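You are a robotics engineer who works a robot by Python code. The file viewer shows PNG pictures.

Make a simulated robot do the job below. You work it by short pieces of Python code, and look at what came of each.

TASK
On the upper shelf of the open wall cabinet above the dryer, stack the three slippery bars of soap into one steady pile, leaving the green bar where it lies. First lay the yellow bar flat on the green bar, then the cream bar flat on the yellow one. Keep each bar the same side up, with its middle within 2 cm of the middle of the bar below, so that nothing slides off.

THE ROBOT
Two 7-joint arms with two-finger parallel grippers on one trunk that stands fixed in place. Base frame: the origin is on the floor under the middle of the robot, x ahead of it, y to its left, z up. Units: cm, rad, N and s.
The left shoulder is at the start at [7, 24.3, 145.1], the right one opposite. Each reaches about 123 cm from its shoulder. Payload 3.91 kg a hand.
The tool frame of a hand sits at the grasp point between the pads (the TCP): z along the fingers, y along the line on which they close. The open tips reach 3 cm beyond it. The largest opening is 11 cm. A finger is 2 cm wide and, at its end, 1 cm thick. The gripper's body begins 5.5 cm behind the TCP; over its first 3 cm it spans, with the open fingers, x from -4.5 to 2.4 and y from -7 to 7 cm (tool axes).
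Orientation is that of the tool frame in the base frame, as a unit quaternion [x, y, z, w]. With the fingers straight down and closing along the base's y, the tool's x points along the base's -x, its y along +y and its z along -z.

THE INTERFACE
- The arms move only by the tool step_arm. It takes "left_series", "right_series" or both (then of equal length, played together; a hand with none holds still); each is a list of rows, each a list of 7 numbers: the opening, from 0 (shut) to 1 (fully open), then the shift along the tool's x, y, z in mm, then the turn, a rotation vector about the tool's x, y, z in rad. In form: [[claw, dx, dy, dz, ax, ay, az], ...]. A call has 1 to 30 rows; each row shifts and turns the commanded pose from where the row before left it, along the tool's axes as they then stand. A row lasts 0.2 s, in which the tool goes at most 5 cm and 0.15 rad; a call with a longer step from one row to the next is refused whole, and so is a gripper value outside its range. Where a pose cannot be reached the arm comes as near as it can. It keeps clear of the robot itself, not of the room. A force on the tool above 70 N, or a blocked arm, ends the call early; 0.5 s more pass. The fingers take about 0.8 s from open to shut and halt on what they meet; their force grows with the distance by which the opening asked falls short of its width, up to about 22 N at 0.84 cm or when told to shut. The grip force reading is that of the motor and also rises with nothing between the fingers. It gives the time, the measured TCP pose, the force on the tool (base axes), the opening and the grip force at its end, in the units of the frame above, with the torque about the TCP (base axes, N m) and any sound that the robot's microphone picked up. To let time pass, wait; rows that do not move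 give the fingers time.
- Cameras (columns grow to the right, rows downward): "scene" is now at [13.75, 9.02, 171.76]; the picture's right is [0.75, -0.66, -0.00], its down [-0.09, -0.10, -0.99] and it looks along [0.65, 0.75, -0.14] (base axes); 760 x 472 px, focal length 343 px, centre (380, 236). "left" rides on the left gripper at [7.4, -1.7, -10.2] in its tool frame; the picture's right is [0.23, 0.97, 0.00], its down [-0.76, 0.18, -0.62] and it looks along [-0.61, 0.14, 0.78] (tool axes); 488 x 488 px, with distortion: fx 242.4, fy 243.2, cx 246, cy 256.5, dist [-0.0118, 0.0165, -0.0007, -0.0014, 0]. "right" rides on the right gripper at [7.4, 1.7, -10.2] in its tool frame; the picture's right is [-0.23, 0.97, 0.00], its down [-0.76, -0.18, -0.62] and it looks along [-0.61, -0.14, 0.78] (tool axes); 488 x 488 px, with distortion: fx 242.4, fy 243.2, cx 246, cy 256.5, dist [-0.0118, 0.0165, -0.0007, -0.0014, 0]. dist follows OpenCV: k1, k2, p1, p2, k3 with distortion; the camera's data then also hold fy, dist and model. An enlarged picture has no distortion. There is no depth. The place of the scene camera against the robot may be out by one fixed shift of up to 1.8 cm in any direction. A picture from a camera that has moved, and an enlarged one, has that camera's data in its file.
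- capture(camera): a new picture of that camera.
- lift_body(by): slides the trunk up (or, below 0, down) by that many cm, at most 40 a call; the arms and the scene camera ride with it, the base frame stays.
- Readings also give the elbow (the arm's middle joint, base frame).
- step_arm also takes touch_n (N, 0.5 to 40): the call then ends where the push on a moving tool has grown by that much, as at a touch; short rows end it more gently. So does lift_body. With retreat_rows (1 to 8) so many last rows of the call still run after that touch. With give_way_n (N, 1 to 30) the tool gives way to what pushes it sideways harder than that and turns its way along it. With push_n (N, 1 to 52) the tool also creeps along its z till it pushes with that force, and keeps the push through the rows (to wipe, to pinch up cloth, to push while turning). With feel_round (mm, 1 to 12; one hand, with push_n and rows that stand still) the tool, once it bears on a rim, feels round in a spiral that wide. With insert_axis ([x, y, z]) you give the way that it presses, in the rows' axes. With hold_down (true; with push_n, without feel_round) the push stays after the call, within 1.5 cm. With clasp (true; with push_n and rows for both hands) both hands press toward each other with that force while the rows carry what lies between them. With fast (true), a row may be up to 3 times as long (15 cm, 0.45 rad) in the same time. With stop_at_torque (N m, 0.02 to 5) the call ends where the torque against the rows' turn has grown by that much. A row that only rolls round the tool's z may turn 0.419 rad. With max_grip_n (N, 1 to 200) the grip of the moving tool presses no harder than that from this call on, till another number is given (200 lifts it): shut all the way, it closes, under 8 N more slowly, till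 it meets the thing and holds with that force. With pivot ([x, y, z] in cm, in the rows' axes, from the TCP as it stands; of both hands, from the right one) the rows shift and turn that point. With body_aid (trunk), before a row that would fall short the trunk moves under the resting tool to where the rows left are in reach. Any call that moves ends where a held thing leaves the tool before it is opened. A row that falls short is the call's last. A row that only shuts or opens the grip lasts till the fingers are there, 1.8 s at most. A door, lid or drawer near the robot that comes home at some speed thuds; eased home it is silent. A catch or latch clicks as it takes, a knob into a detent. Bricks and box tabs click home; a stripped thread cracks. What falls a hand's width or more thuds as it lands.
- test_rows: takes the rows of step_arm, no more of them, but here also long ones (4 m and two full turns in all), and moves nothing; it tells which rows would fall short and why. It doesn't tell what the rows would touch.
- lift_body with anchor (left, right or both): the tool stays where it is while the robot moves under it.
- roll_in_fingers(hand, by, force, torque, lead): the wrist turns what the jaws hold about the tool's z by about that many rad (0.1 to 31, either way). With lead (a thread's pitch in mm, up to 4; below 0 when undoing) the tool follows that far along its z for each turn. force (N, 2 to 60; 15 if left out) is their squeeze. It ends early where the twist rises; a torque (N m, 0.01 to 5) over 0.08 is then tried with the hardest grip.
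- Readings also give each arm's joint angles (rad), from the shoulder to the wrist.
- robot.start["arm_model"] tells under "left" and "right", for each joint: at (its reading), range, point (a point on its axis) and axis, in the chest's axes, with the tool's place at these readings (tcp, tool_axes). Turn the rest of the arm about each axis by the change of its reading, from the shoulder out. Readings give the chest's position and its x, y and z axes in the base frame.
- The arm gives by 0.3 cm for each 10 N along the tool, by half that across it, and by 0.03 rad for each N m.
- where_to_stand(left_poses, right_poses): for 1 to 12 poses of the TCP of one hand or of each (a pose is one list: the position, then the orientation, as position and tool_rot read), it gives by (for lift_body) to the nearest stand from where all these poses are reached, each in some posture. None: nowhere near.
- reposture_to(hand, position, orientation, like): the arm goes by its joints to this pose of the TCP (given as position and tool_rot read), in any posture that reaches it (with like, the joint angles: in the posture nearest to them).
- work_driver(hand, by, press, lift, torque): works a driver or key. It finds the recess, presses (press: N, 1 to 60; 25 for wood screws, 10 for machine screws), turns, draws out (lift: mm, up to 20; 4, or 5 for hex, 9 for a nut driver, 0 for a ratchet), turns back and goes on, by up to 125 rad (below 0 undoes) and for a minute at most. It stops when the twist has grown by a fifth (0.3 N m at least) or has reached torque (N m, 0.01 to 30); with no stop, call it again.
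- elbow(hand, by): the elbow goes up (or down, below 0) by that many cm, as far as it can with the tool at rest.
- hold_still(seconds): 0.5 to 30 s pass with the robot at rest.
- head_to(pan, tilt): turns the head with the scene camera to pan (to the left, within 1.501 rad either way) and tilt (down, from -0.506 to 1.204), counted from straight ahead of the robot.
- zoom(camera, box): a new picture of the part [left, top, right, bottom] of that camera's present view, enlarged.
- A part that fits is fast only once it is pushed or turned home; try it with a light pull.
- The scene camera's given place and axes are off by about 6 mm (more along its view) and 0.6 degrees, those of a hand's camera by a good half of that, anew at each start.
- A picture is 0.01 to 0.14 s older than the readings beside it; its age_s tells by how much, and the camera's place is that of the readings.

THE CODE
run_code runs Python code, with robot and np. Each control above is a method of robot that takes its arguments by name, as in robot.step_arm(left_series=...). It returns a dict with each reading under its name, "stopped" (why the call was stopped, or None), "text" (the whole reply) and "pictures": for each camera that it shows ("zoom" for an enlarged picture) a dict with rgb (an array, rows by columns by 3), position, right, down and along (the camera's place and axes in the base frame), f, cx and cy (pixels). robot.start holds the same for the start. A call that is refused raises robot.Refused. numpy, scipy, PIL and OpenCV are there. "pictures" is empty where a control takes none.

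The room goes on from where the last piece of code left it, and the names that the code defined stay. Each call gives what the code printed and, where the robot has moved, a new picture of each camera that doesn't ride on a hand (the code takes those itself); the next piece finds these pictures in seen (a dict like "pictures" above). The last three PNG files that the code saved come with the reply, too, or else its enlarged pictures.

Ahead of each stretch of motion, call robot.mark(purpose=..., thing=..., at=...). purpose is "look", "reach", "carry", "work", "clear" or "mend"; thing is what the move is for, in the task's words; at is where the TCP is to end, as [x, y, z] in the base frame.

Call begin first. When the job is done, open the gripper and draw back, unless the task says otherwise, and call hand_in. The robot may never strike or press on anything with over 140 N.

Request:
begin()

```text
The code runs in /workdir/runs/start0.
time_s: 0.0
left_position: [53.32, 57.38, 197.08]
left_tool_rot: [0.001, 1.0, -0.001, 0.0]
left_wrist_force: [-0.2, 0.1, 0.5]
left_torque: [-0.03, 0.02, -0.02]
left_width: 11.01
left_finger_force: 0.0
left_joint angles: [2.663, -0.187, 1.714, 1.176, 0.564, 2.007, 1.993]
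left_elbow: [32.15, 17.95, 192.81]
right_position: [54.1, 4.58, 203.22]
right_tool_rot: [0.001, 1.0, 0.002, 0.001]
right_wrist_force: [-0.1, -0.4, 0.6]
right_torque: [-0.01, 0.01, -0.01]
right_width: 11.01
right_finger_force: 0.1
right_joint angles: [2.979, 0.017, -2.398, 1.016, -0.14, 2.007, -2.466]
right_elbow: [18.35, -22.69, 198.11]
trunk travel left (down, up): [-89.6, 4.4]
chest position: [1.02, 0.26, 144.93]
chest axes: [[1.0, 0.0004, -0.0065], [-0.0004, 1.0, -0.0016], [0.0064, 0.0016, 1.0]]
head pan, tilt: [0.852, 0.131]
at 0 s; pictures: scene
```

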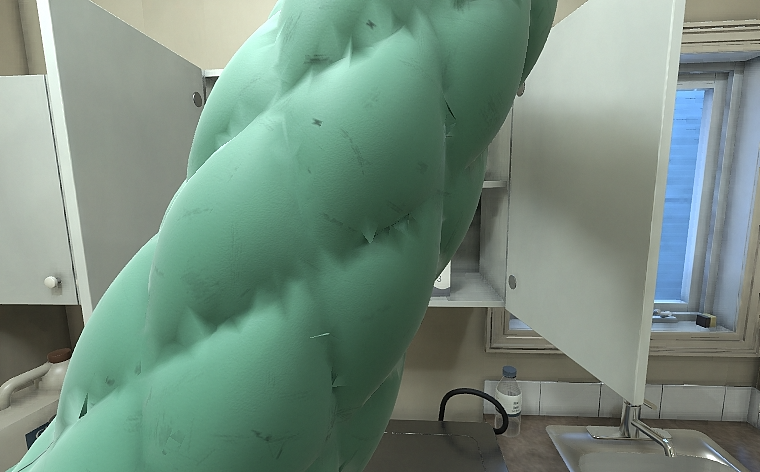

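```python
from PIL import Image
import json
def save(p,name):
    Image.fromarray(p['rgb']).save(name)
print(robot.start.keys())
print(robot.start['arm_model'])
for c in ['left','right']:
    r=robot.capture(camera=c)
    p=r['pictures'][c]
    save(p,c+'.png')
    print({k:v for k,v in p.items() if k!='rgb'})
p=robot.start['pictures']['scene']
print({k:v for k,v in p.items() if k!='rgb'})
```

```text
dict_keys(['stopped', 'text', 'time_s', 'left_position', 'left_tool_rot', 'left_wrist_force', 'left_torque', 'left_width', 'left_finger_force', 'left_joint angles', 'left_elbow', 'right_position', 'right_tool_rot', 'right_wrist_force', 'right_torque', 'right_width', 'right_finger_force', 'right_joint angles', 'right_elbow', 'trunk travel left (down, up)', 'chest position', 'chest axes', 'head pan, tilt', 'pictures', 'arm_model'])
{'left': {'at': [2.6632, -0.1871, 1.71339, 1.17635, 0.56339, 2.00783, 1.99299], 'range': [[-1.15192, 2.96706], [-0.40143, 2.56563], [-2.56563, 2.56563], [0.03491, 2.51327], [-2.86234, 2.86234], [-2.00713, 2.00713], [-3.00197, 3.00197]], 'point': [[6.06, 15.36, 0.14], [6.06, 24.02, 0.15], [13.31, 20.98, 14.34], [31.0, 17.5, 47.84], [38.07, 28.66, 57.55], [50.49, 56.69, 72.13], [50.56, 56.7, 66.63]], 'axis': [[0.0, -1.0, -0.0016], [-0.8907, -0.0007, 0.4546], [-0.4467, 0.1873, -0.8749], [-0.8696, 0.1389, 0.4738], [-0.3658, -0.8257, -0.4294], [-0.9123, 0.4094, -0.0101], [-0.0121, -0.0021, 0.9999]], 'slides': [False, False, False, False, False, False, False], 'tcp': [50.72, 56.73, 53.13], 'tool_axes': [[-0.9999, -0.0004, -0.0121], [-0.0005, 1.0, 0.0021], [0.0121, 0.0021, -0.9999]]}, 'right': {'at': [2.9784, 0.01798, -2.39738, 1.01543, -0.13963, 2.00661, -2.46545], 'range': [[-1.15192, 2.96706], [-0.40143, 2.56563], [-2.56563, 2.56563], [0.03491, 2.51327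], [-2.86234, 2.86234], [-2.00713, 2.00713], [-3.00197, 3.00197]], 'point': [[6.06, -15.82, 0.09], [6.06, -24.48, 0.07], [8.59, -24.79, 16.1], [17.21, -23.02, 53.1], [27.47, -15.37, 63.35], [51.28, 3.82, 78.1], [51.35, 3.84, 72.6]], 'axis': [[0.0, -1.0, -0.0016], [0.9878, 0.0003, -0.156], [0.156, -0.0195, 0.9876], [-0.6671, 0.7353, 0.1199], [0.7012, 0.5654, 0.4343], [-0.6256, 0.7801, -0.0055], [0.014, 0.0042, -0.9999]], 'slides': [False, False, False, False, False, False, False], 'tcp': [51.54, 3.9, 59.1], 'tool_axes': [[-0.9999, 0.0003, -0.014], [0.0002, 1.0, 0.0042], [0.014, 0.0042, -0.9999]]}}
{'position': array([ 45.91,  55.6 , 207.34]), 'right': array([-2.277e-01,  9.738e-01, -5.000e-04]), 'down': array([0.7624, 0.1787, 0.6221]), 'along': array([ 0.6058,  0.1412, -0.783 ]), 'f': 242.4, 'cx': 246.0, 'cy': 256.5, 'fy': 243.2, 'dist': array([-0.0118,  0.0165, -0.0007, -0.0014,  0.    ]), 'model': 'radial', 'age_s': 0.028}
{'position': array([ 46.71,   6.26, 213.52]), 'right': array([0.2286, 0.9736, 0.0025]), 'down': array([ 0.7607, -0.1801,  0.6236]), 'along': array([ 0.6076, -0.1406, -0.7817]), 'f': 242.4, 'cx': 246.0, 'cy': 256.5, 'fy': 243.2, 'dist': array([-0.0118,  0.0165, -0.0007, -0.0014,  0.    ]), 'model': 'radial', 'age_s': 0.025}
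{'position': array([ 13.75,   9.02, 171.76]), 'right': array([ 0.7529, -0.6582, -0.0038]), 'down': array([-0.0923, -0.0998, -0.9907]), 'along': array([ 0.6517,  0.7462, -0.1359]), 'f': 343.3, 'cx': 380.0, 'cy': 236.0, 'age_s': 0.029}
at 0 s; pictures: left.png, right.png
```

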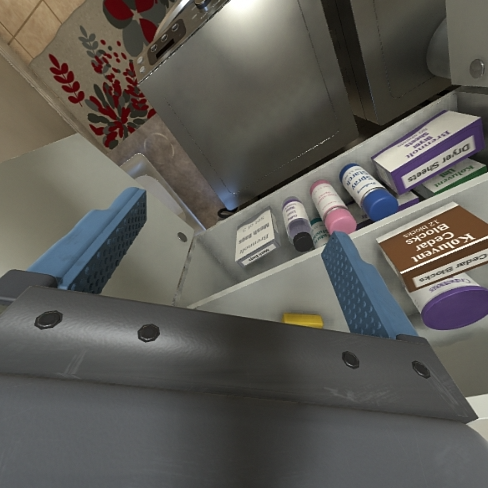

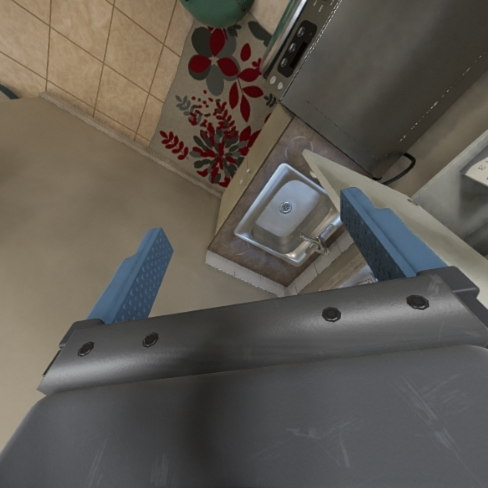

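```python
import cv2
from scipy.spatial.transform import Rotation as R
np.set_printoptions(precision=3,suppress=True)
def ray(p,u,v):
    if p.get('dist') is not None and np.any(p.get('dist')):
        K=np.array([[p['f'],0,p['cx']],[0,p.get('fy',p['f']),p['cy']],[0,0,1]])
        x,y=cv2.undistortPoints(np.array([[[u,v]]],float),K,np.array(p['dist']))[0,0]
    else:
        x=(u-p['cx'])/p['f']; y=(v-p['cy'])/p.get('fy',p['f'])
    d=x*np.array(p['right'])+y*np.array(p['down'])+np.array(p['along'])
    return np.array(p['position'],float), d/np.linalg.norm(d)
def proj(p,X):
    d=np.array(X,float)-p['position']
    M=np.array([p['right'],p['down'],p['along']])
    c=M@d
    x,y=c[0]/c[2],c[1]/c[2]
    if p.get('dist') is not None and np.any(p.get('dist')):
        k1,k2,p1,p2,k3=p['dist']; r2=x*x+y*y
        s=1+k1*r2+k2*r2*r2
        x,y=x*s+2*p1*x*y+p2*(r2+2*x*x), y*s+p1*(r2+2*y*y)+2*p2*x*y
    return np.array([p['cx']+p['f']*x,p['cy']+p.get('fy',p['f'])*y])
def tri(*obs):
    A=np.zeros((3,3));b=np.zeros(3);rs=[]
    for p,u,v in obs:
        o,d=ray(p,u,v);M=np.eye(3)-np.outer(d,d);A+=M;b+=M@o;rs.append((o,M))
    X=np.linalg.solve(A,b)
    return X,[round(float(np.linalg.norm(M@(X-o))),2) for o,M in rs]
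def onz(p,u,v,z):
    o,d=ray(p,u,v);return o+d*(z-o[2])/d[2]
S0=robot.start['pictures']['scene']
L0=robot.capture(camera='left')['pictures']['left']
R0=robot.capture(camera='right')['pictures']['right']
zL=robot.zoom(camera='left',box=[150,80,488,418])['pictures']['zoom'];save(zL,'a.png')
zR=robot.zoom(camera='right',box=[250,80,488,318])['pictures']['zoom'];save(zR,'b.png')
zS=robot.zoom(camera='scene',box=[400,130,760,472])['pictures']['zoom'];save(zS,'c.png')
for z in (zL,zR,zS): print({k:v for k,v in z.items() if k!='rgb'},z['rgb'].shape)
```

```text
{'position': array([ 45.91,  55.6 , 207.34]), 'right': array([-0.228,  0.974, -0.001]), 'down': array([0.762, 0.179, 0.622]), 'along': array([ 0.606,  0.141, -0.783]), 'f': 350.2, 'cx': 138.5, 'cy': 254.3, 'age_s': 0.028} (488, 488, 3)
{'position': array([ 46.71,   6.26, 213.52]), 'right': array([0.229, 0.974, 0.003]), 'down': array([ 0.761, -0.18 ,  0.624]), 'along': array([ 0.608, -0.141, -0.782]), 'f': 497.9, 'cx': -8.4, 'cy': 361.4, 'age_s': 0.025} (488, 488, 3)
{'position': array([ 13.75,   9.02, 171.76]), 'right': array([ 0.753, -0.658, -0.004]), 'down': array([-0.092, -0.1  , -0.991]), 'along': array([ 0.652,  0.746, -0.136]), 'f': 473.8, 'cx': 235.6, 'cy': 146.3, 'age_s': 0.029} (472, 760, 3)
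at 0 s; pictures: a.png, b.png, c.png
```

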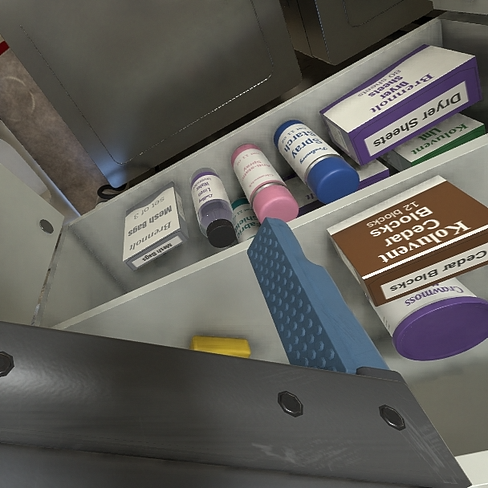

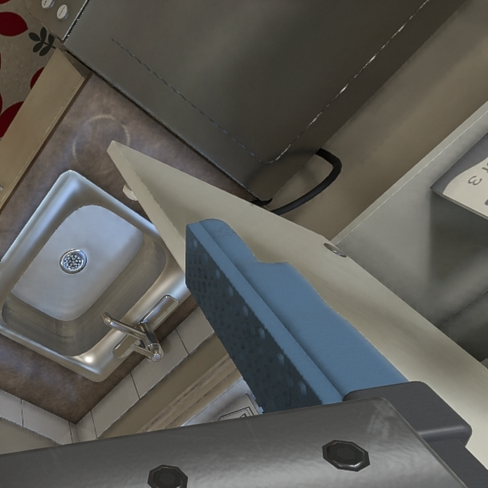

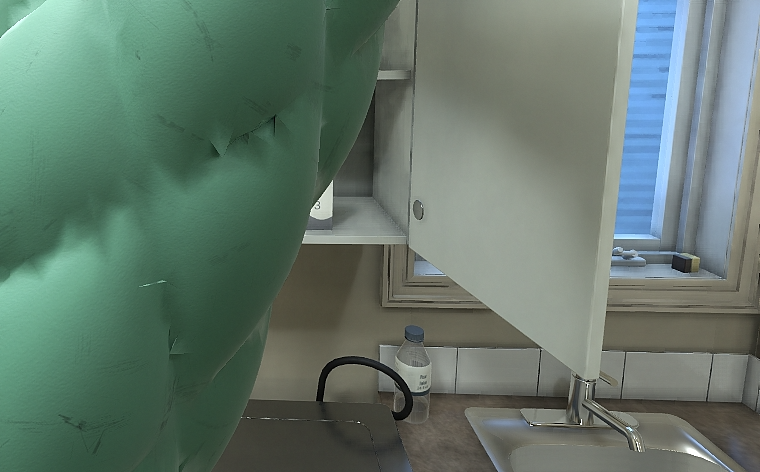

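```python
print('hinge',tri((zS,418,209),(zL,46,226),(zR,335,249)))
print('door corner',tri((zS,586,379),(zR,110,141)))
print('shelf right front top',tri((zS,411,71),(zL,52,328)))
print('bottom right front top',tri((zS,407,237),(zL,64,226)))
for z in (171,173,175): print(z,onz(zL,52,328,z),onz(zL,250,241,z),onz(zL,486,140,z),onz(zL,220,345,z))
for z in (143,145,147): print(z,onz(zL,64,226,z),onz(zL,435,20,z))
```

```text
hinge (array([ 87.508,  46.467, 150.149]), [0.66, 0.19, 0.79])
door corner (array([ 68.597,  18.354, 142.238]), [0.58, 0.58])
shelf right front top (array([ 90.188,  51.71 , 172.944]), [0.81, 0.81])
bottom right front top (array([ 90.263,  49.859, 144.449]), [0.44, 0.44])
171 [ 91.756  52.16  171.   ] [ 68.627  75.62  171.   ] [ 50.736  94.247 171.   ] [ 89.744  79.794 171.   ]
173 [ 89.233  52.349 173.   ] [ 67.377  74.518 173.   ] [ 50.471  92.12  173.   ] [ 87.332  78.463 173.   ]
175 [ 86.709  52.538 175.   ] [ 66.127  73.416 175.   ] [ 50.205  89.993 175.   ] [ 84.919  77.131 175.   ]
143 [ 91.675  49.391 143.   ] [ 40.704 100.98  143.   ]
145 [ 90.252  49.584 145.   ] [ 40.866  99.569 145.   ]
147 [ 88.83   49.777 147.   ] [ 41.028  98.159 147.   ]
at 0 s; pictures: none, as the robot has not moved
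```

```python
from scipy.optimize import least_squares
AM=robot.start['arm_model']['left']
chestP=np.array(robot.start['chest position']); chestA=np.array(robot.start['chest axes'])
def fk(q,cp=None,ca=None):
    cp=chestP if cp is None else cp; ca=chestA if ca is None else ca
    Rm=np.eye(3);t=np.zeros(3);pts=[]
    for i in range(7):
        p=np.array(AM['point'][i]);a=np.array(AM['axis'][i]);a=a/np.linalg.norm(a)
        pts.append(Rm@p+t)
        Ri=R.from_rotvec(a*(q[i]-AM['at'][i])).as_matrix()
        t=t+Rm@(p-Ri@p);Rm=Rm@Ri
    tcp=Rm@np.array(AM['tcp'])+t
    T=Rm@np.array(AM['tool_axes']).T
    C=ca.T
    return C@tcp+cp, C@T, np.array([C@p+cp for p in pts])
q0=np.array(robot.start['left_joint angles'])
print(fk(q0))
lo=np.array(AM['range'])[:,0];hi=np.array(AM['range'])[:,1]
def toolR(yaw,pitch,roll=0):
    y,p=np.radians([yaw,pitch])
    z=np.array([np.cos(y)*np.cos(p),np.sin(y)*np.cos(p),-np.sin(p)])
    x=np.array([np.cos(y)*np.sin(p),np.sin(y)*np.sin(p),np.cos(p)])
    M=np.array([x,np.cross(z,x),z]).T
    return M@R.from_rotvec([0,0,np.radians(roll)]).as_matrix()
def ik(P,M,qi,w=0.01):
    def f(q):
        p,T,_=fk(q)
        return np.r_[p-P,30*R.from_matrix(M.T@T).as_rotvec(),w*(q-qi)]
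    s=least_squares(f,np.clip(qi,lo+1e-4,hi-1e-4),bounds=(lo,hi))
    return s.x,np.linalg.norm(s.fun[:6])
nC=np.array([0.715,0.70,0]);nC/=np.linalg.norm(nC);lC=np.array([-nC[1],nC[0],0])
def cab(X): X=np.array(X);return np.stack([X@nC,X@lC,X[...,2]],-1)
def uncab(n,l,z): return n*nC+l*lC+np.array([0,0,z])
def onn(p,u,v,n):
    o,d=ray(p,u,v);return o+d*(n-o@nC)/(d@nC)
print('left top',cab(onn(S0,205,70,100)),cab(onn(S0,205,77,100)),'right',cab(onn(S0,508,182,100)))
print('yellow',cab(onz(zL,192,337,175.5)),cab(onz(zL,248,339,175.5)))
print('left door',cab(onz(S0,88,317,142.3)),'right door',cab([68.6,18.35,142.2]))
print('hand',cab(fk(q0)[0]),cab(fk(q0)[2]))
print('cedar',cab(onz(zL,327,228,173)),cab(onz(zL,441,176,173)))
P=uncab(88,-4,186);M=toolR(44,25)
rng=np.random.default_rng(0)
for i in range(14):
    q,e=ik(P,M,rng.uniform(lo,hi))
    if e<0.05: print(q,cab(fk(q)[2][3]))
```

```text
(array([ 52.112,  57.098, 197.626]), array([[-1.   ,  0.   ,  0.006],
       [ 0.   ,  1.   ,  0.001],
       [-0.006,  0.001, -1.   ]]), array([[  7.075,  15.623, 145.006],
       [  7.071,  24.283, 145.002],
       [ 14.416,  21.27 , 159.149],
       [ 32.331,  17.854, 192.535],
       [ 39.468,  29.028, 202.179],
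       [ 51.993,  57.079, 216.628],
       [ 52.031,  57.083, 211.127]]))
left top [100.     45.532 200.305] [100.     45.654 198.708] right [100.    -26.879 173.256]
yellow [110.193  -6.805 175.5  ] [114.769  -0.119 175.5  ]
left door [ 87.668  71.095 142.3  ] right door [ 61.856 -34.878 142.2  ]
hand [ 77.181   4.344 197.626] [[ 15.985   6.214 145.006]
 [ 22.04   12.405 145.002]
 [ 25.181   5.113 159.149]
 [ 35.593  -9.86  192.535]
 [ 48.51   -6.868 202.179]
 [ 77.083   4.414 216.628]
 [ 77.113   4.39  211.127]]
cedar [103.165  14.557 173.   ] [102.591  26.465 173.   ]
[ 1.511  0.213  0.243  1.787  2.489  2.007 -0.306] [ 68.379 -15.722 145.449]
[-0.099  2.12   0.688  1.787 -1.952  1.517  1.158] [ 57.615  40.426 174.811]
[ 1.854  1.084 -0.874  1.787 -2.489  2.007  0.787] [ 73.148  27.433 155.048]
[-0.483  1.991  1.222  1.787 -2.13   1.726  1.052] [ 64.752  37.692 166.807]
[ 1.854  1.084 -0.875  1.788  0.653 -2.007 -2.355] [ 73.147  27.434 155.048]
[ 0.12   2.401  0.238  1.788  1.419 -1.192 -1.893] [ 46.209  38.922 185.649]
[ 1.932 -0.401  0.983  1.787  1.816  1.329 -0.739] [ 42.836 -33.518 164.931]
[ 0.152  2.566  0.071  1.787 -1.599  1.013  1.266] [ 40.165  35.572 190.547]
[ 1.511  0.213  0.243  1.787 -0.653 -2.007  2.836] [ 68.379 -15.723 145.45 ]
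[-0.007  2.193  0.532  1.787 -1.885  1.426  1.191] [ 54.445  40.652 178.037]
at 0 s; pictures: none, as the robot has not moved
```

```python
def ik_el(P,M,qi,ez):
    def f(q):
        p,T,pts=fk(q)
        return np.r_[p-P,30*R.from_matrix(M.T@T).as_rotvec(),0.1*(pts[3][2]-ez),0.001*(q-qi)]
    s=least_squares(f,np.clip(qi,lo+1e-4,hi-1e-4),bounds=(lo,hi))
    return s.x,np.linalg.norm(s.fun[:6])
P=uncab(92,-6,186);M=toolR(48,25)
qi=np.array([1.7,-0.1,0.6,1.787,2.1,1.7,-0.5])
for ez in (152,156,160,164):
    q,e=ik_el(P,M,qi,ez);print(ez,q,round(e,3),cab(fk(q)[2][3]))
q1,e=ik_el(P,M,qi,157)
for s in np.linspace(0,1,11):
    p,T,pts=fk(q0+(q1-q0)*s)
    print(round(s,1),cab(p),'el',cab(pts[3]),'wr',cab(pts[5]),'cam',cab(p+T@np.array([7.4,-1.7,-10.2])))
def pose(r):
    return np.array(r['left_position']),R.from_quat(r['left_tool_rot']).as_matrix()
def rows_from(P0,M0,poses,claws):
    rows=[]
    for (P1,M1),c in zip(poses,claws):
        rows.append([float(c)]+list(map(float,M0.T@(P1-P0)*10))+list(map(float,R.from_matrix(M0.T@M1).as_rotvec())))
        P0,M0=P1,M1
    return rows
def interp(P0,M0,P1,M1,n,ease=True):
    rv=R.from_matrix(M0.T@M1).as_rotvec();out=[]
    for i in range(1,n+1):
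        s=i/n
        if ease: s=s*s*(3-2*s)
        out.append((P0+(P1-P0)*s,M0@R.from_rotvec(rv*s).as_matrix()))
    return out
P0,M0=pose(robot.start)
print(np.linalg.norm(R.from_matrix(M0.T@M).as_rotvec()))
rows=rows_from(P0,M0,interp(P0,M0,P,M,28),[1]*28)
print(robot.test_rows(left_series=rows)['text'])
```

```text
152 [ 1.643 -0.113  0.571  1.691  2.086  1.625 -0.472] 0.0 [ 57.467 -28.025 152.   ]
156 [ 1.726 -0.223  0.717  1.691  1.966  1.493 -0.536] 0.0 [ 52.672 -30.946 156.   ]
160 [ 1.814 -0.308  0.857  1.691  1.867  1.37  -0.581] 0.0 [ 48.365 -32.547 160.   ]
164 [ 1.909 -0.375  0.997  1.691  1.776  1.254 -0.612] 0.0 [ 44.42  -33.167 164.   ]
0.0 [ 77.181   4.344 197.626] el [ 35.593  -9.86  192.535] wr [ 77.083   4.414 216.628] cam [ 70.652   8.344 207.779]
0.1 [ 80.281   3.721 194.219] el [ 38.198 -12.807 190.191] wr [ 79.206   4.387 213.179] cam [ 74.181   9.265 203.902]
0.2 [ 83.015   3.276 191.245] el [ 40.622 -15.623 187.521] wr [ 80.617   4.322 210.066] cam [ 77.405  10.015 200.455]
0.3 [ 85.414   2.933 188.775] el [ 42.846 -18.291 184.543] wr [ 81.391   4.109 207.309] cam [ 80.334  10.489 197.651]
0.4 [ 87.492   2.597 186.857] el [ 44.855 -20.794 181.278] wr [ 81.605   3.649 204.893] cam [ 82.937  10.572 195.652]
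0.5 [ 89.245   2.156 185.515] el [ 46.632 -23.114 177.748] wr [ 81.336   2.862 202.779] cam [ 85.138  10.122 194.536]
0.6 [ 90.654   1.487 184.745] el [ 48.161 -25.236 173.975] wr [ 80.652   1.691 200.901] cam [ 86.815   8.984 194.271]
0.7 [ 91.684   0.455 184.505] el [ 49.43  -27.145 169.985] wr [ 79.614   0.103 199.178] cam [ 87.831   7.002 194.702]
0.8 [ 92.29   -1.069 184.718] el [ 50.426 -28.826 165.807] wr [ 78.271  -1.906 197.519] cam [ 88.052   4.063 195.553]
0.9 [ 92.417  -3.195 185.267] el [ 51.138 -30.266 161.468] wr [ 76.662  -4.316 195.831] cam [ 87.383   0.138 196.458]
1.0 [ 92.  -6. 186.] el [ 51.556 -31.452 157.   ] wr [ 74.81   -7.078 194.026] cam [ 85.788  -4.688 197.018]
2.440699040779163
every row is in reach
at 0 s; pictures: scene
```

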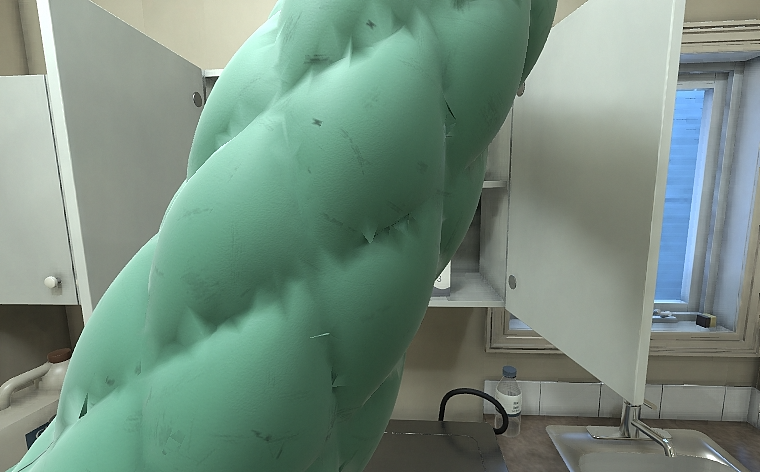

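```python
def segd(a,b,c):
    a,b,c=a[:2],b[:2],np.array(c);t=np.clip((c-a)@(b-a)/((b-a)@(b-a)),0,1);return np.linalg.norm(a+t*(b-a)-c)
door=(61.9,-34.9)
for (n_,l_,z_,yw) in [(94,-5,185,48),(96,-4,184,48),(112,-3,175.5,44),(112,-3,175.5,99),(112,-3,175.5,9)]:
    P=uncab(n_,l_,z_);M=toolR(yw,25);print(n_,l_,yw)
    for ez in (160,166,172,178,184):
        q,e=ik_el(P,M,qi,ez);pts=cab(fk(q)[2]);print('  ',ez,q,round(e,3),pts[3],round(segd(pts[3],pts[5],door),1))
```

```text
94 -5 48
   160 [ 1.815 -0.286  0.885  1.676  1.886  1.346 -0.591] 0.0 [ 49.449 -31.894 160.   ] 10.7
   166 [ 1.957 -0.375  1.09   1.676  1.755  1.177 -0.636] 0.0 [ 43.985 -32.496 166.   ] 13.1
   172 [ 2.022 -0.401  1.179  1.674  1.701  1.108 -0.648] 0.086 [ 41.912 -32.173 168.592] 14.2
   178 [ 2.031 -0.401  1.19   1.671  1.694  1.103 -0.649] 0.234 [ 41.784 -32.029 168.969] 14.3
   184 [ 2.041 -0.401  1.201  1.668  1.687  1.097 -0.65 ] 0.387 [ 41.644 -31.872 169.371] 14.4
96 -4 48
   160 [ 1.815 -0.263  0.913  1.659  1.905  1.321 -0.601] 0.0 [ 50.556 -31.19  160.   ] 10.4
   166 [ 1.955 -0.347  1.112  1.659  1.777  1.158 -0.649] 0.0 [ 45.406 -31.773 166.   ] 12.7
   172 [ 2.108 -0.4    1.319  1.659  1.651  0.995 -0.675] 0.0 [ 40.763 -30.713 172.   ] 15.3
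   178 [ 2.136 -0.401  1.355  1.655  1.629  0.972 -0.677] 0.203 [ 40.211 -30.257 173.08 ] 15.7
   184 [ 2.168 -0.401  1.395  1.649  1.602  0.946 -0.678] 0.479 [ 39.638 -29.659 174.32 ] 16.3
112 -3 44
   160 [ 1.823 -0.117  1.146  1.421  2.018  1.102 -0.639] 0.0 [ 57.166 -26.064 160.   ] 10.0
   166 [ 1.954 -0.161  1.335  1.421  1.89   0.964 -0.704] 0.0 [ 53.997 -26.02  166.   ] 11.6
   172 [ 2.093 -0.18   1.53   1.421  1.757  0.82  -0.751] 0.0 [ 51.135 -24.517 172.   ] 14.1
   178 [ 2.241 -0.171  1.738  1.421  1.605  0.664 -0.777] 0.0 [ 48.608 -21.417 178.   ] 17.5
   184 [ 2.402 -0.125  1.969  1.421  1.388  0.485 -0.752] 0.0 [ 46.526 -16.2   184.   ] 22.1
112 -3 99
   160 [ 1.824 -0.083  1.168  1.059  0.854  1.141  0.669] 0.0 [ 58.524 -24.779 160.   ] 10.6
   166 [ 1.96  -0.12   1.435  1.059  0.548  1.043  0.799] 0.0 [ 55.734 -24.506 166.   ] 11.2
   172 [ 2.102 -0.12   1.708  1.059  0.21   0.986  0.966] 0.0 [ 53.61  -22.424 172.   ] 13.3
   178 [ 2.254 -0.075  2.008  1.059 -0.181  0.984  1.171] 0.0 [ 52.285 -18.173 178.   ] 16.9
   184 [ 2.43   0.055  2.408  1.059 -0.698  1.085  1.42 ] 0.0 [ 52.505  -9.725 184.   ] 23.5
112 -3 9
   160 [ 1.822  0.04   1.114  1.369  2.477  1.592 -1.051] 0.0 [ 62.899 -19.909 160.   ] 15.0
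   166 [ 1.95  -0.01   1.292  1.369  2.309  1.491 -1.159] 0.0 [ 59.826 -20.304 166.   ] 14.7
   172 [ 2.086 -0.036  1.476  1.369  2.15   1.374 -1.251] 0.0 [ 56.862 -19.172 172.   ] 16.5
   178 [ 2.233 -0.035  1.673  1.369  1.988  1.235 -1.33 ] 0.0 [ 54.019 -16.354 178.   ] 20.2
   184 [ 2.398  0.001  1.898  1.369  1.804  1.062 -1.393] 0.0 [ 51.34  -11.246 184.   ] 25.9
at 0 s; pictures: none, as the robot has not moved
```

```python
P=uncab(96,-4,184);M=toolR(48,25)
q1,e=ik_el(P-np.array([1.2,0.3,-0.5]),M,qi,170)
print(q1,e)
mx=[]
for s in np.linspace(0,1,21):
    p,T,pts=fk(q0+(q1-q0)*s);p=p+np.array([1.2,0.3,-0.5])
    mx.append(max(cab(p+T@np.array(v))[0] for v in [(0,6.5,3),(0,-6.5,3),(10,-1.7,-9),(-4.5,7,-5.5),(-4.5,-7,-5.5)]))
print(max(mx))
robot.mark(purpose='reach',thing='yellow bar of soap',at=list(map(float,P)))
r=robot.reposture_to(hand='left',position=list(map(float,P)),orientation=list(map(float,R.from_matrix(M).as_quat())),like=list(map(float,q1)))
print(r['text'])
L1=robot.capture(camera='left')['pictures']['left'];save(L1,'left.png')
```

```text
[ 2.055 -0.389  1.228  1.677  1.697  1.071 -0.681] 5.726474116985565e-08
99.2923910679996
time_s: 4.2
left_position: [71.37, 64.36, 184.02]
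left_tool_rot: [0.771, 0.344, 0.49, -0.219]
left_wrist_force: [0.4, 0.6, 0.2]
left_torque: [-0.04, 0.0, 0.0]
left_width: 11.01
left_finger_force: 0.1
left_joint angles: [2.866, -0.216, 2.325, 1.674, 0.316, 0.302, 0.042]
left_elbow: [24.16, 15.29, 196.09]
right_position: [54.08, 4.54, 203.22]
right_tool_rot: [0.001, 1.0, 0.001, 0.0]
right_wrist_force: [0.3, 1.2, 1.2]
right_torque: [-0.01, 0.03, -0.01]
right_width: 11.01
right_finger_force: 0.0
right_joint angles: [2.978, 0.017, -2.396, 1.016, -0.14, 2.007, -2.466]
right_elbow: [18.35, -22.69, 198.11]
trunk travel left (down, up): [-89.6, 4.4]
chest position: [0.98, 0.23, 144.96]
chest axes: [[1.0, 0.0, -0.0062], [0.0, 1.0, -0.0014], [0.0062, 0.0014, 1.0]]
head pan, tilt: [0.852, 0.131]
at 4 s; pictures: scene, left.png
```

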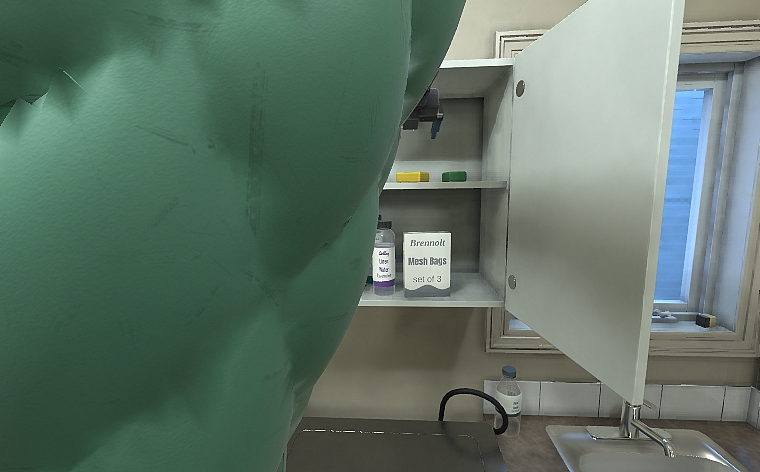

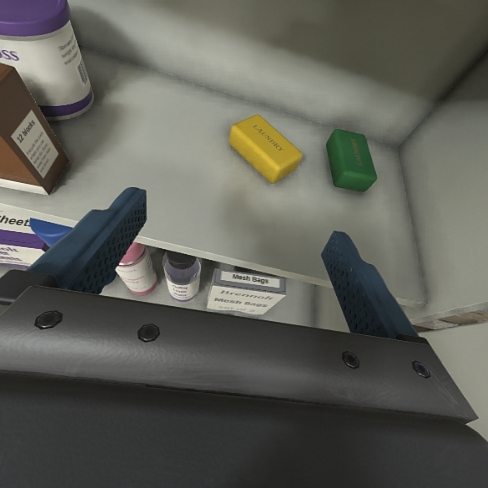

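```python
S1=seen['scene']
z1=robot.zoom(camera='left',box=[215,70,395,250])['pictures']['zoom'];save(z1,'a.png')
z2=robot.zoom(camera='left',box=[0,0,260,260])['pictures']['zoom'];save(z2,'b.png')
z3=robot.zoom(camera='scene',box=[385,135,515,215])['pictures']['zoom'];save(z3,'c.png')
```

```text
at 4 s; pictures: a.png, b.png, c.png
```

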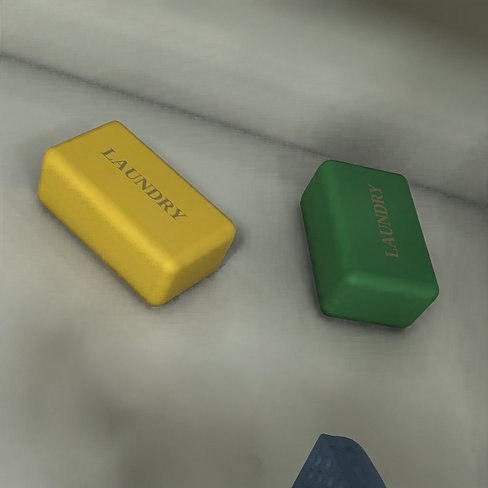

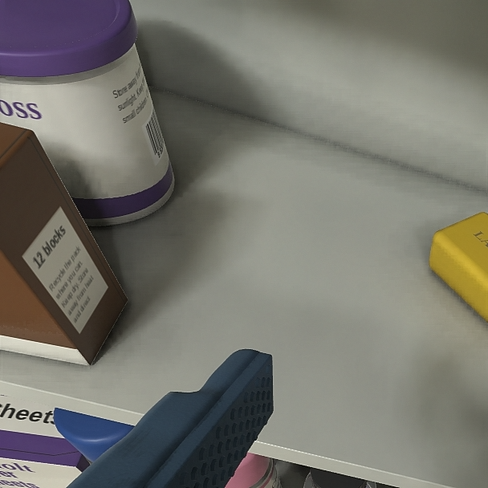

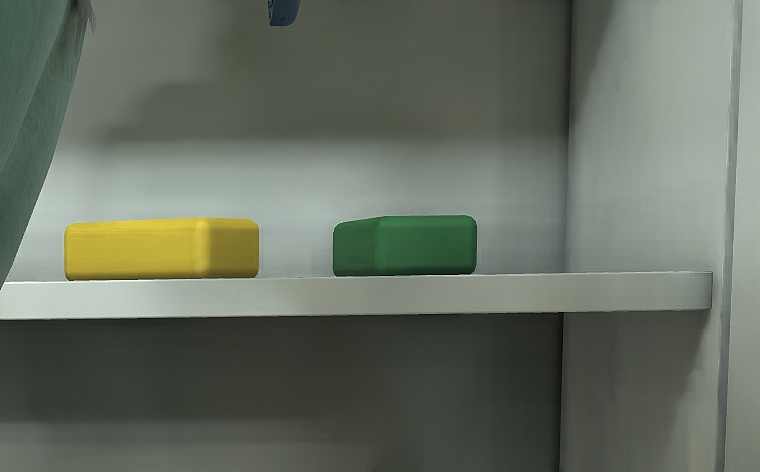

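```python
robot.mark(purpose='look',thing='cream bar of soap',at=r['left_position'] if isinstance(r['left_position'],list) else list(map(float,r['left_position'])))
r=robot.head_to(pan=0.47,tilt=0.131)
print(r['text'])
S2=robot.capture(camera='scene')['pictures']['scene']
print({k:v for k,v in S2.items() if k!='rgb'})
z4=robot.zoom(camera='scene',box=[0,70,380,306])['pictures']['zoom'];save(z4,'a.png')
```

```text
time_s: 5.5
left_position: [71.42, 64.21, 183.95]
left_tool_rot: [0.771, 0.344, 0.489, -0.22]
left_wrist_force: [-0.4, 0.3, -0.2]
left_torque: [0.03, 0.0, -0.01]
left_width: 11.01
left_finger_force: 0.1
left_joint angles: [2.864, -0.216, 2.323, 1.674, 0.316, 0.302, 0.042]
left_elbow: [24.03, 15.33, 195.87]
right_position: [54.15, 4.59, 203.19]
right_tool_rot: [0.001, 1.0, 0.001, 0.0]
right_wrist_force: [0.3, -0.7, -0.2]
right_torque: [0.01, 0.0, -0.01]
right_width: 11.01
right_finger_force: 0.2
right_joint angles: [2.978, 0.017, -2.396, 1.016, -0.14, 2.007, -2.466]
right_elbow: [18.35, -22.69, 198.11]
trunk travel left (down, up): [-89.6, 4.4]
chest position: [1.02, 0.24, 144.96]
chest axes: [[1.0, 0.0, -0.0065], [0.0, 1.0, -0.0015], [0.0065, 0.0015, 1.0]]
head pan, tilt: [0.469, 0.131]
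{'position': array([ 16.48,   5.5 , 171.77]), 'right': array([ 0.452, -0.892, -0.002]), 'down': array([-0.123, -0.06 , -0.991]), 'along': array([ 0.883,  0.448, -0.137]), 'f': 343.3, 'cx': 380.0, 'cy': 236.0, 'age_s': 0.044}
at 5 s; pictures: scene, a.png
```

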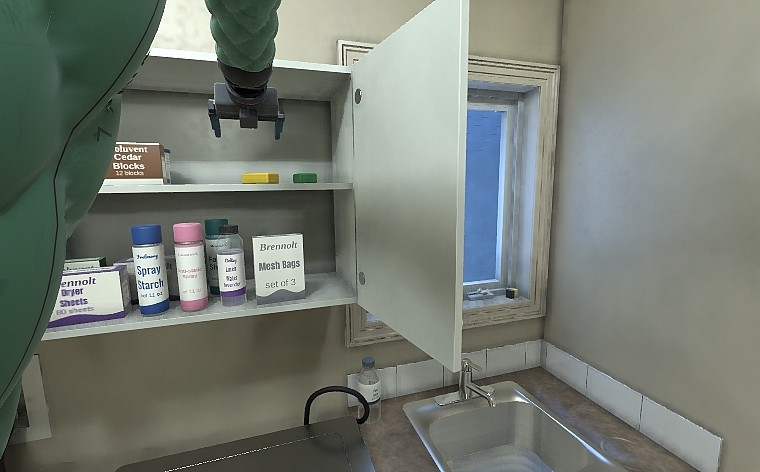

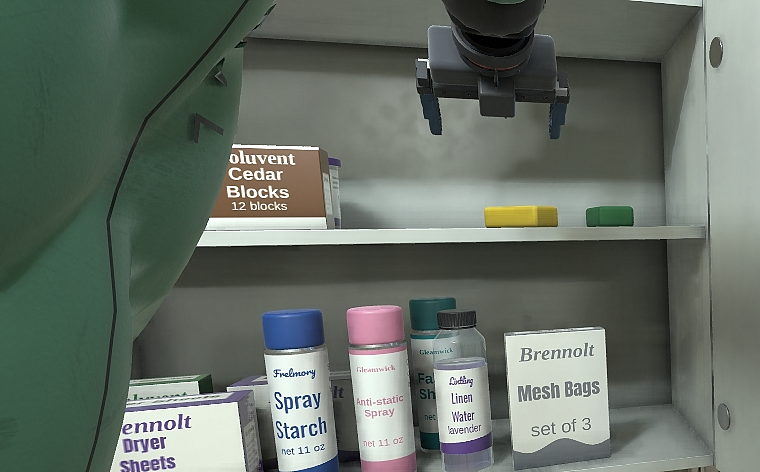

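```python
z5=robot.zoom(camera='scene',box=[225,140,355,220])['pictures']['zoom'];save(z5,'a.png')
z6=robot.zoom(camera='left',box=[222,80,386,244])['pictures']['zoom']
Image.fromarray(z6['rgb']).resize((976,976),Image.LANCZOS).save('b.png')
L2=robot.capture(camera='left')['pictures']['left']
Image.fromarray(L2['rgb']).resize((976,976),Image.LANCZOS).save('c.png')
for z in (z1,z5,z6):print({k:v for k,v in z.items() if k!='rgb'})
```

```text
{'position': array([ 66.03,  60.96, 194.95]), 'right': array([ 0.791, -0.577,  0.204]), 'down': array([-0.46 , -0.78 , -0.425]), 'along': array([ 0.404,  0.242, -0.882]), 'f': 654.9, 'cx': 83.5, 'cy': 503.6, 'age_s': 0.045}
{'position': array([ 16.48,   5.5 , 171.77]), 'right': array([ 0.452, -0.892, -0.002]), 'down': array([-0.123, -0.06 , -0.991]), 'along': array([ 0.883,  0.448, -0.137]), 'f': 2007.1, 'cx': 906.2, 'cy': 563.4, 'age_s': 0.044}
{'position': array([ 66.06,  60.9 , 194.96]), 'right': array([ 0.791, -0.577,  0.204]), 'down': array([-0.46 , -0.78 , -0.424]), 'along': array([ 0.404,  0.241, -0.883]), 'f': 718.8, 'cx': 71.1, 'cy': 523.2, 'age_s': 0.043}
at 5 s; pictures: a.png, b.png, c.png
```

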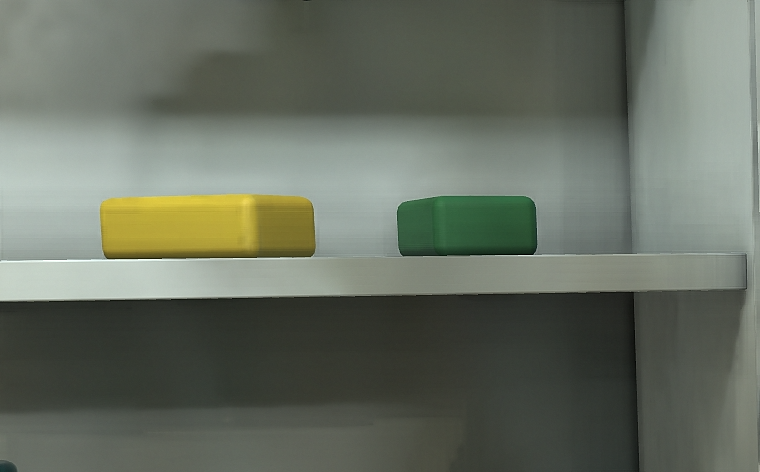

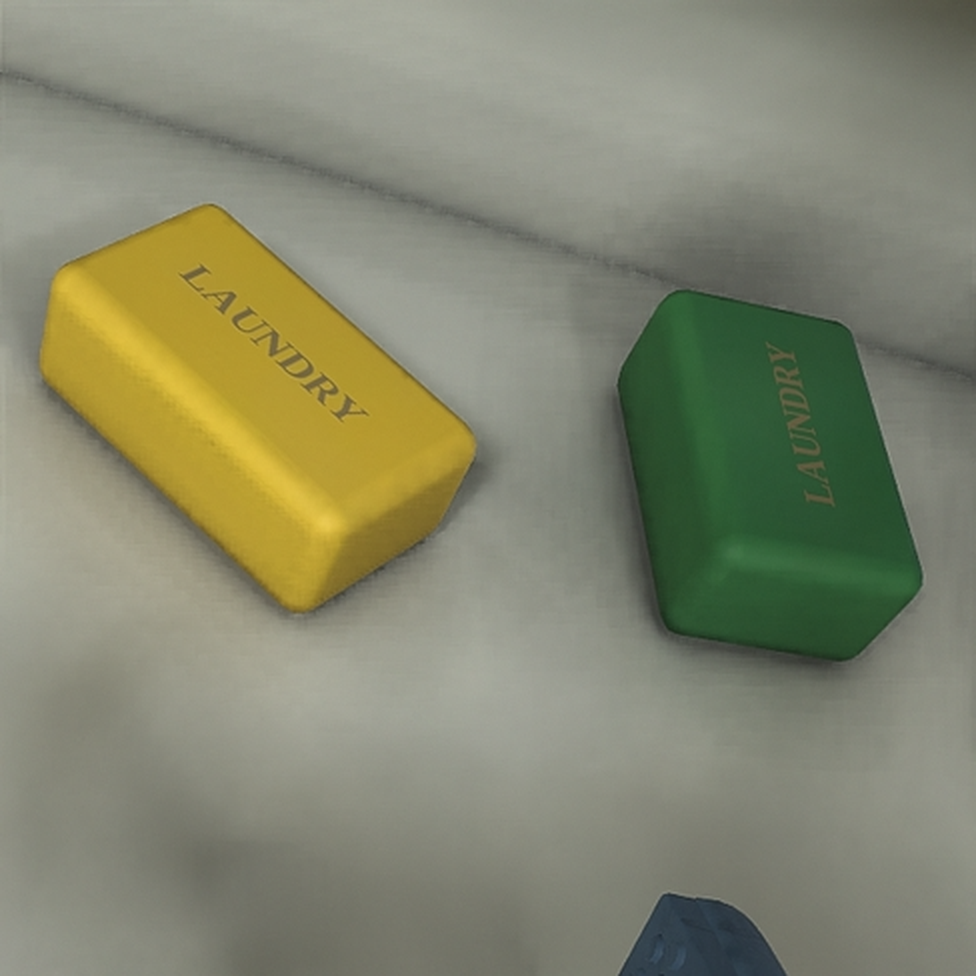

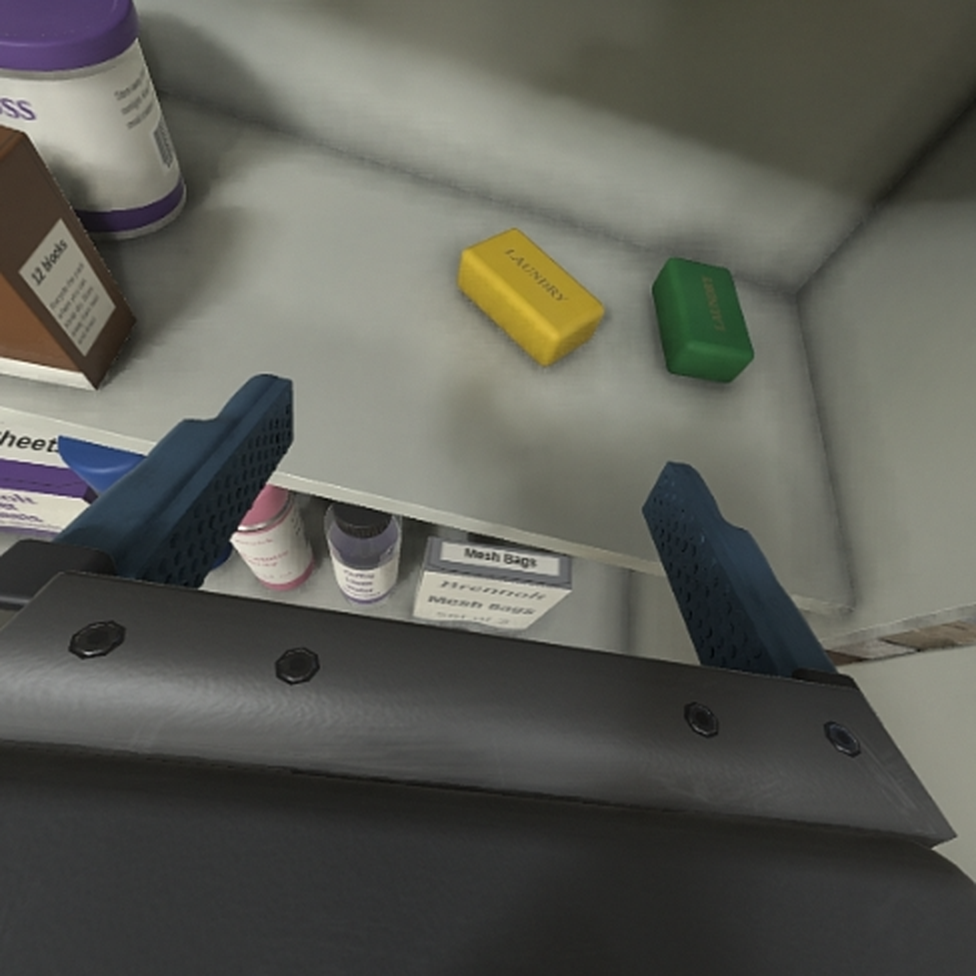

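```python
from scipy import ndimage as ndi
def mask(p,col):
    h=cv2.cvtColor(cv2.GaussianBlur(p['rgb'],(3,3),0),cv2.COLOR_RGB2HSV).astype(int)
    if col=='y': m=(h[...,0]>18)&(h[...,0]<32)&(h[...,1]>130)&(h[...,2]>50)
    if col=='g': m=(h[...,0]>50)&(h[...,0]<85)&(h[...,1]>85)&(h[...,2]>15)
    lab,n=ndi.label(m);s=ndi.sum(m,lab,range(1,n+1));return ndi.binary_fill_holes(lab==1+np.argmax(s))
ang=np.linspace(0,2*np.pi,48,endpoint=False);D=np.c_[np.cos(ang),np.sin(ang)]
def supp(m):
    v,u=np.nonzero(m);return (np.c_[u,v]@D.T).max(0)+0.4
def boxsupp(p,c,Mb,dims,rad):
    out=[]
    for sx in(-1,1):
        for sy in(-1,1):
            for sz in(-1,1):
                X=c+Mb@(np.array([sx,sy,sz])*(np.array(dims)/2-rad))
                out.append(np.array([p['right'],p['down'],p['along']])@(X-p['position']))
    o=np.array(out);a=o[:,:2]@D.T;zz=o[:,2:3]
    t=np.tan(np.arctan2(a,zz)+np.arcsin(rad/np.hypot(a,zz)))
    return t.max(0)*p['f']+D@np.array([p['cx'],p['cy']])
def Rz(a): return R.from_rotvec([0,0,np.radians(a)]).as_matrix()
Pn,Mn=pose(r)
for s in(-1,1): print('tip in z4',proj(z4,Pn+Mn@np.array([-1,s*6,3])),'in L2',2*proj(L2,Pn+Mn@np.array([0,s*5.5,3])))
obs={c:[(p,supp(mask(p,c))) for p in (z6,z5,z3)] for c in 'yg'}
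for zs in (172,172.5,173,173.5):
  for c,x0 in(('y',[84,76,95]),('g',[93,68,40])):
    def f(x):
        p,s=obs[c][0]
        return boxsupp(p,np.array([x[0],x[1],zs+x[5]/2]),Rz(x[2]),x[3:6],x[6])-s
    s=least_squares(f,x0+[8.5,5,3,0.4]);x=s.x
    res=[boxsupp(p,np.array([x[0],x[1],zs+x[5]/2]),Rz(x[2]),x[3:6],x[6])[[0,12,24,36]]-ss[[0,12,24,36]] for p,ss in obs[c][1:]]
    print(zs,c,x,cab([x[0],x[1],0])[:2],round(np.std(s.fun),2),res)
print('cedar corner',tri((L2,96/2,387/2),(zL,327,229)))
print('shelf corner',tri((L2,852/2,609/2),(zL,52,328)))
for z in (172.5,173,173.5):
    print(z,[cab(onz(L2,u/2,v/2,z)) for u,v in[(0,406),(400,503),(852,609),(800,294),(200,108),(96,387),(135,322)]],cab(onz(zL,250,241,z)),cab(onz(zL,486,140,z)))
```

```text
tip in z4 [442.212 143.109] in L2 [312.416 402.398]
tip in z4 [558.617 148.477] in L2 [658.364 473.702]
172 y [87.287 78.215 97.374  8.74   5.135  2.933  0.564] [117.089  -5.174] 0.24 [array([  4.828,  25.191,  -1.455, -22.616]), array([  9.895,  33.837,  -6.605, -32.501])]
172 g [100.785  72.319  53.196   9.449   5.503  -1.016   0.525] [122.609 -18.83 ] 0.22 [array([ 32.696,  69.681, -23.119, -65.179]), array([ 34.614,  79.454, -22.113, -74.704])]
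172.5 y [86.825 77.838 97.374  8.549  5.023  2.869  0.552] [116.495  -5.12 ] 0.24 [array([  1.211,  14.77 ,  -1.069, -12.469]), array([  7.572,  23.896,  -7.317, -22.777])]
172.5 g [100.028  72.07   53.196   9.244   5.383  -0.994   0.514] [121.895 -18.478] 0.22 [array([ 25.758,  58.84 , -18.497, -55.205]), array([ 28.596,  68.6  , -18.755, -64.813])]
173 y [86.362 77.461 97.374  8.359  4.911  2.805  0.539] [115.901  -5.066] 0.24 [array([-2.457,  4.195, -0.678, -2.195]), array([  5.219,  13.875,  -8.038, -12.939])]
173 g [99.272 71.821 53.196  9.038  5.263 -0.972  0.502] [121.18  -18.127] 0.22 [array([ 18.711,  47.834, -13.794, -45.081]), array([ 22.498,  57.601, -15.343, -54.79 ])]
173.5 y [85.9   77.084 97.374  8.169  4.799  2.741  0.527] [115.307  -5.012] 0.24 [array([-6.176, -6.537, -0.282,  8.21 ]), array([ 2.836,  3.708, -8.769, -2.983])]
173.5 g [95.836 70.691 53.196  8.103  4.719  2.673  0.45 ] [117.934 -16.531] 0.22 [array([-14.773,  -1.555,   8.636,   2.934]), array([-6.267,  8.369,  0.865, -7.502])]
cedar corner (array([ 63.313,  82.039, 173.468]), [0.2, 0.2])
shelf corner (array([ 88.672,  52.291, 173.977]), [0.43, 0.43])
172.5 [array([100.76 ,  17.863, 172.5  ]), array([100.747,  -0.775, 172.5  ]), array([100.937, -26.878, 172.5  ]), array([127.963, -27.471, 172.5  ]), array([126.966,  19.943, 172.5  ]), array([102.997,  14.913, 172.5  ]), array([107.465,  15.209, 172.5  ])] [100.692   6.091 172.5  ] [100.928  30.851 172.5  ]
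173 [array([100.516,  17.405, 173.   ]), array([100.503,  -0.818, 173.   ]), array([100.689, -26.339, 173.   ]), array([127.114, -26.919, 173.   ]), array([126.138,  19.439, 173.   ]), array([102.703,  14.521, 173.   ]), array([107.072,  14.811, 173.   ])] [100.276   6.113 173.   ] [100.509  30.518 173.   ]
173.5 [array([100.272,  16.948, 173.5  ]), array([100.26 ,  -0.861, 173.5  ]), array([100.441, -25.801, 173.5  ]), array([126.265, -26.368, 173.5  ]), array([125.311,  18.935, 173.5  ]), array([102.409,  14.129, 173.5  ]), array([106.679,  14.412, 173.5  ])] [ 99.86    6.135 173.5  ] [100.089  30.184 173.5  ]
at 5 s; pictures: none, as the robot has not moved
```

```python
f1=robot.zoom(camera='left',box=[70,170,170,270])['pictures']['zoom']
f2=robot.zoom(camera='left',box=[300,215,400,315])['pictures']['zoom']
Image.fromarray(np.hstack([f1['rgb'],f2['rgb']])).save('a.png')
f3=robot.zoom(camera='scene',box=[180,70,310,150])['pictures']['zoom'];save(f3,'b.png')
f4=robot.zoom(camera='scene',box=[120,0,400,174])['pictures']['zoom'];save(f4,'c.png')
```

```text
at 5 s; pictures: a.png, b.png, c.png
```

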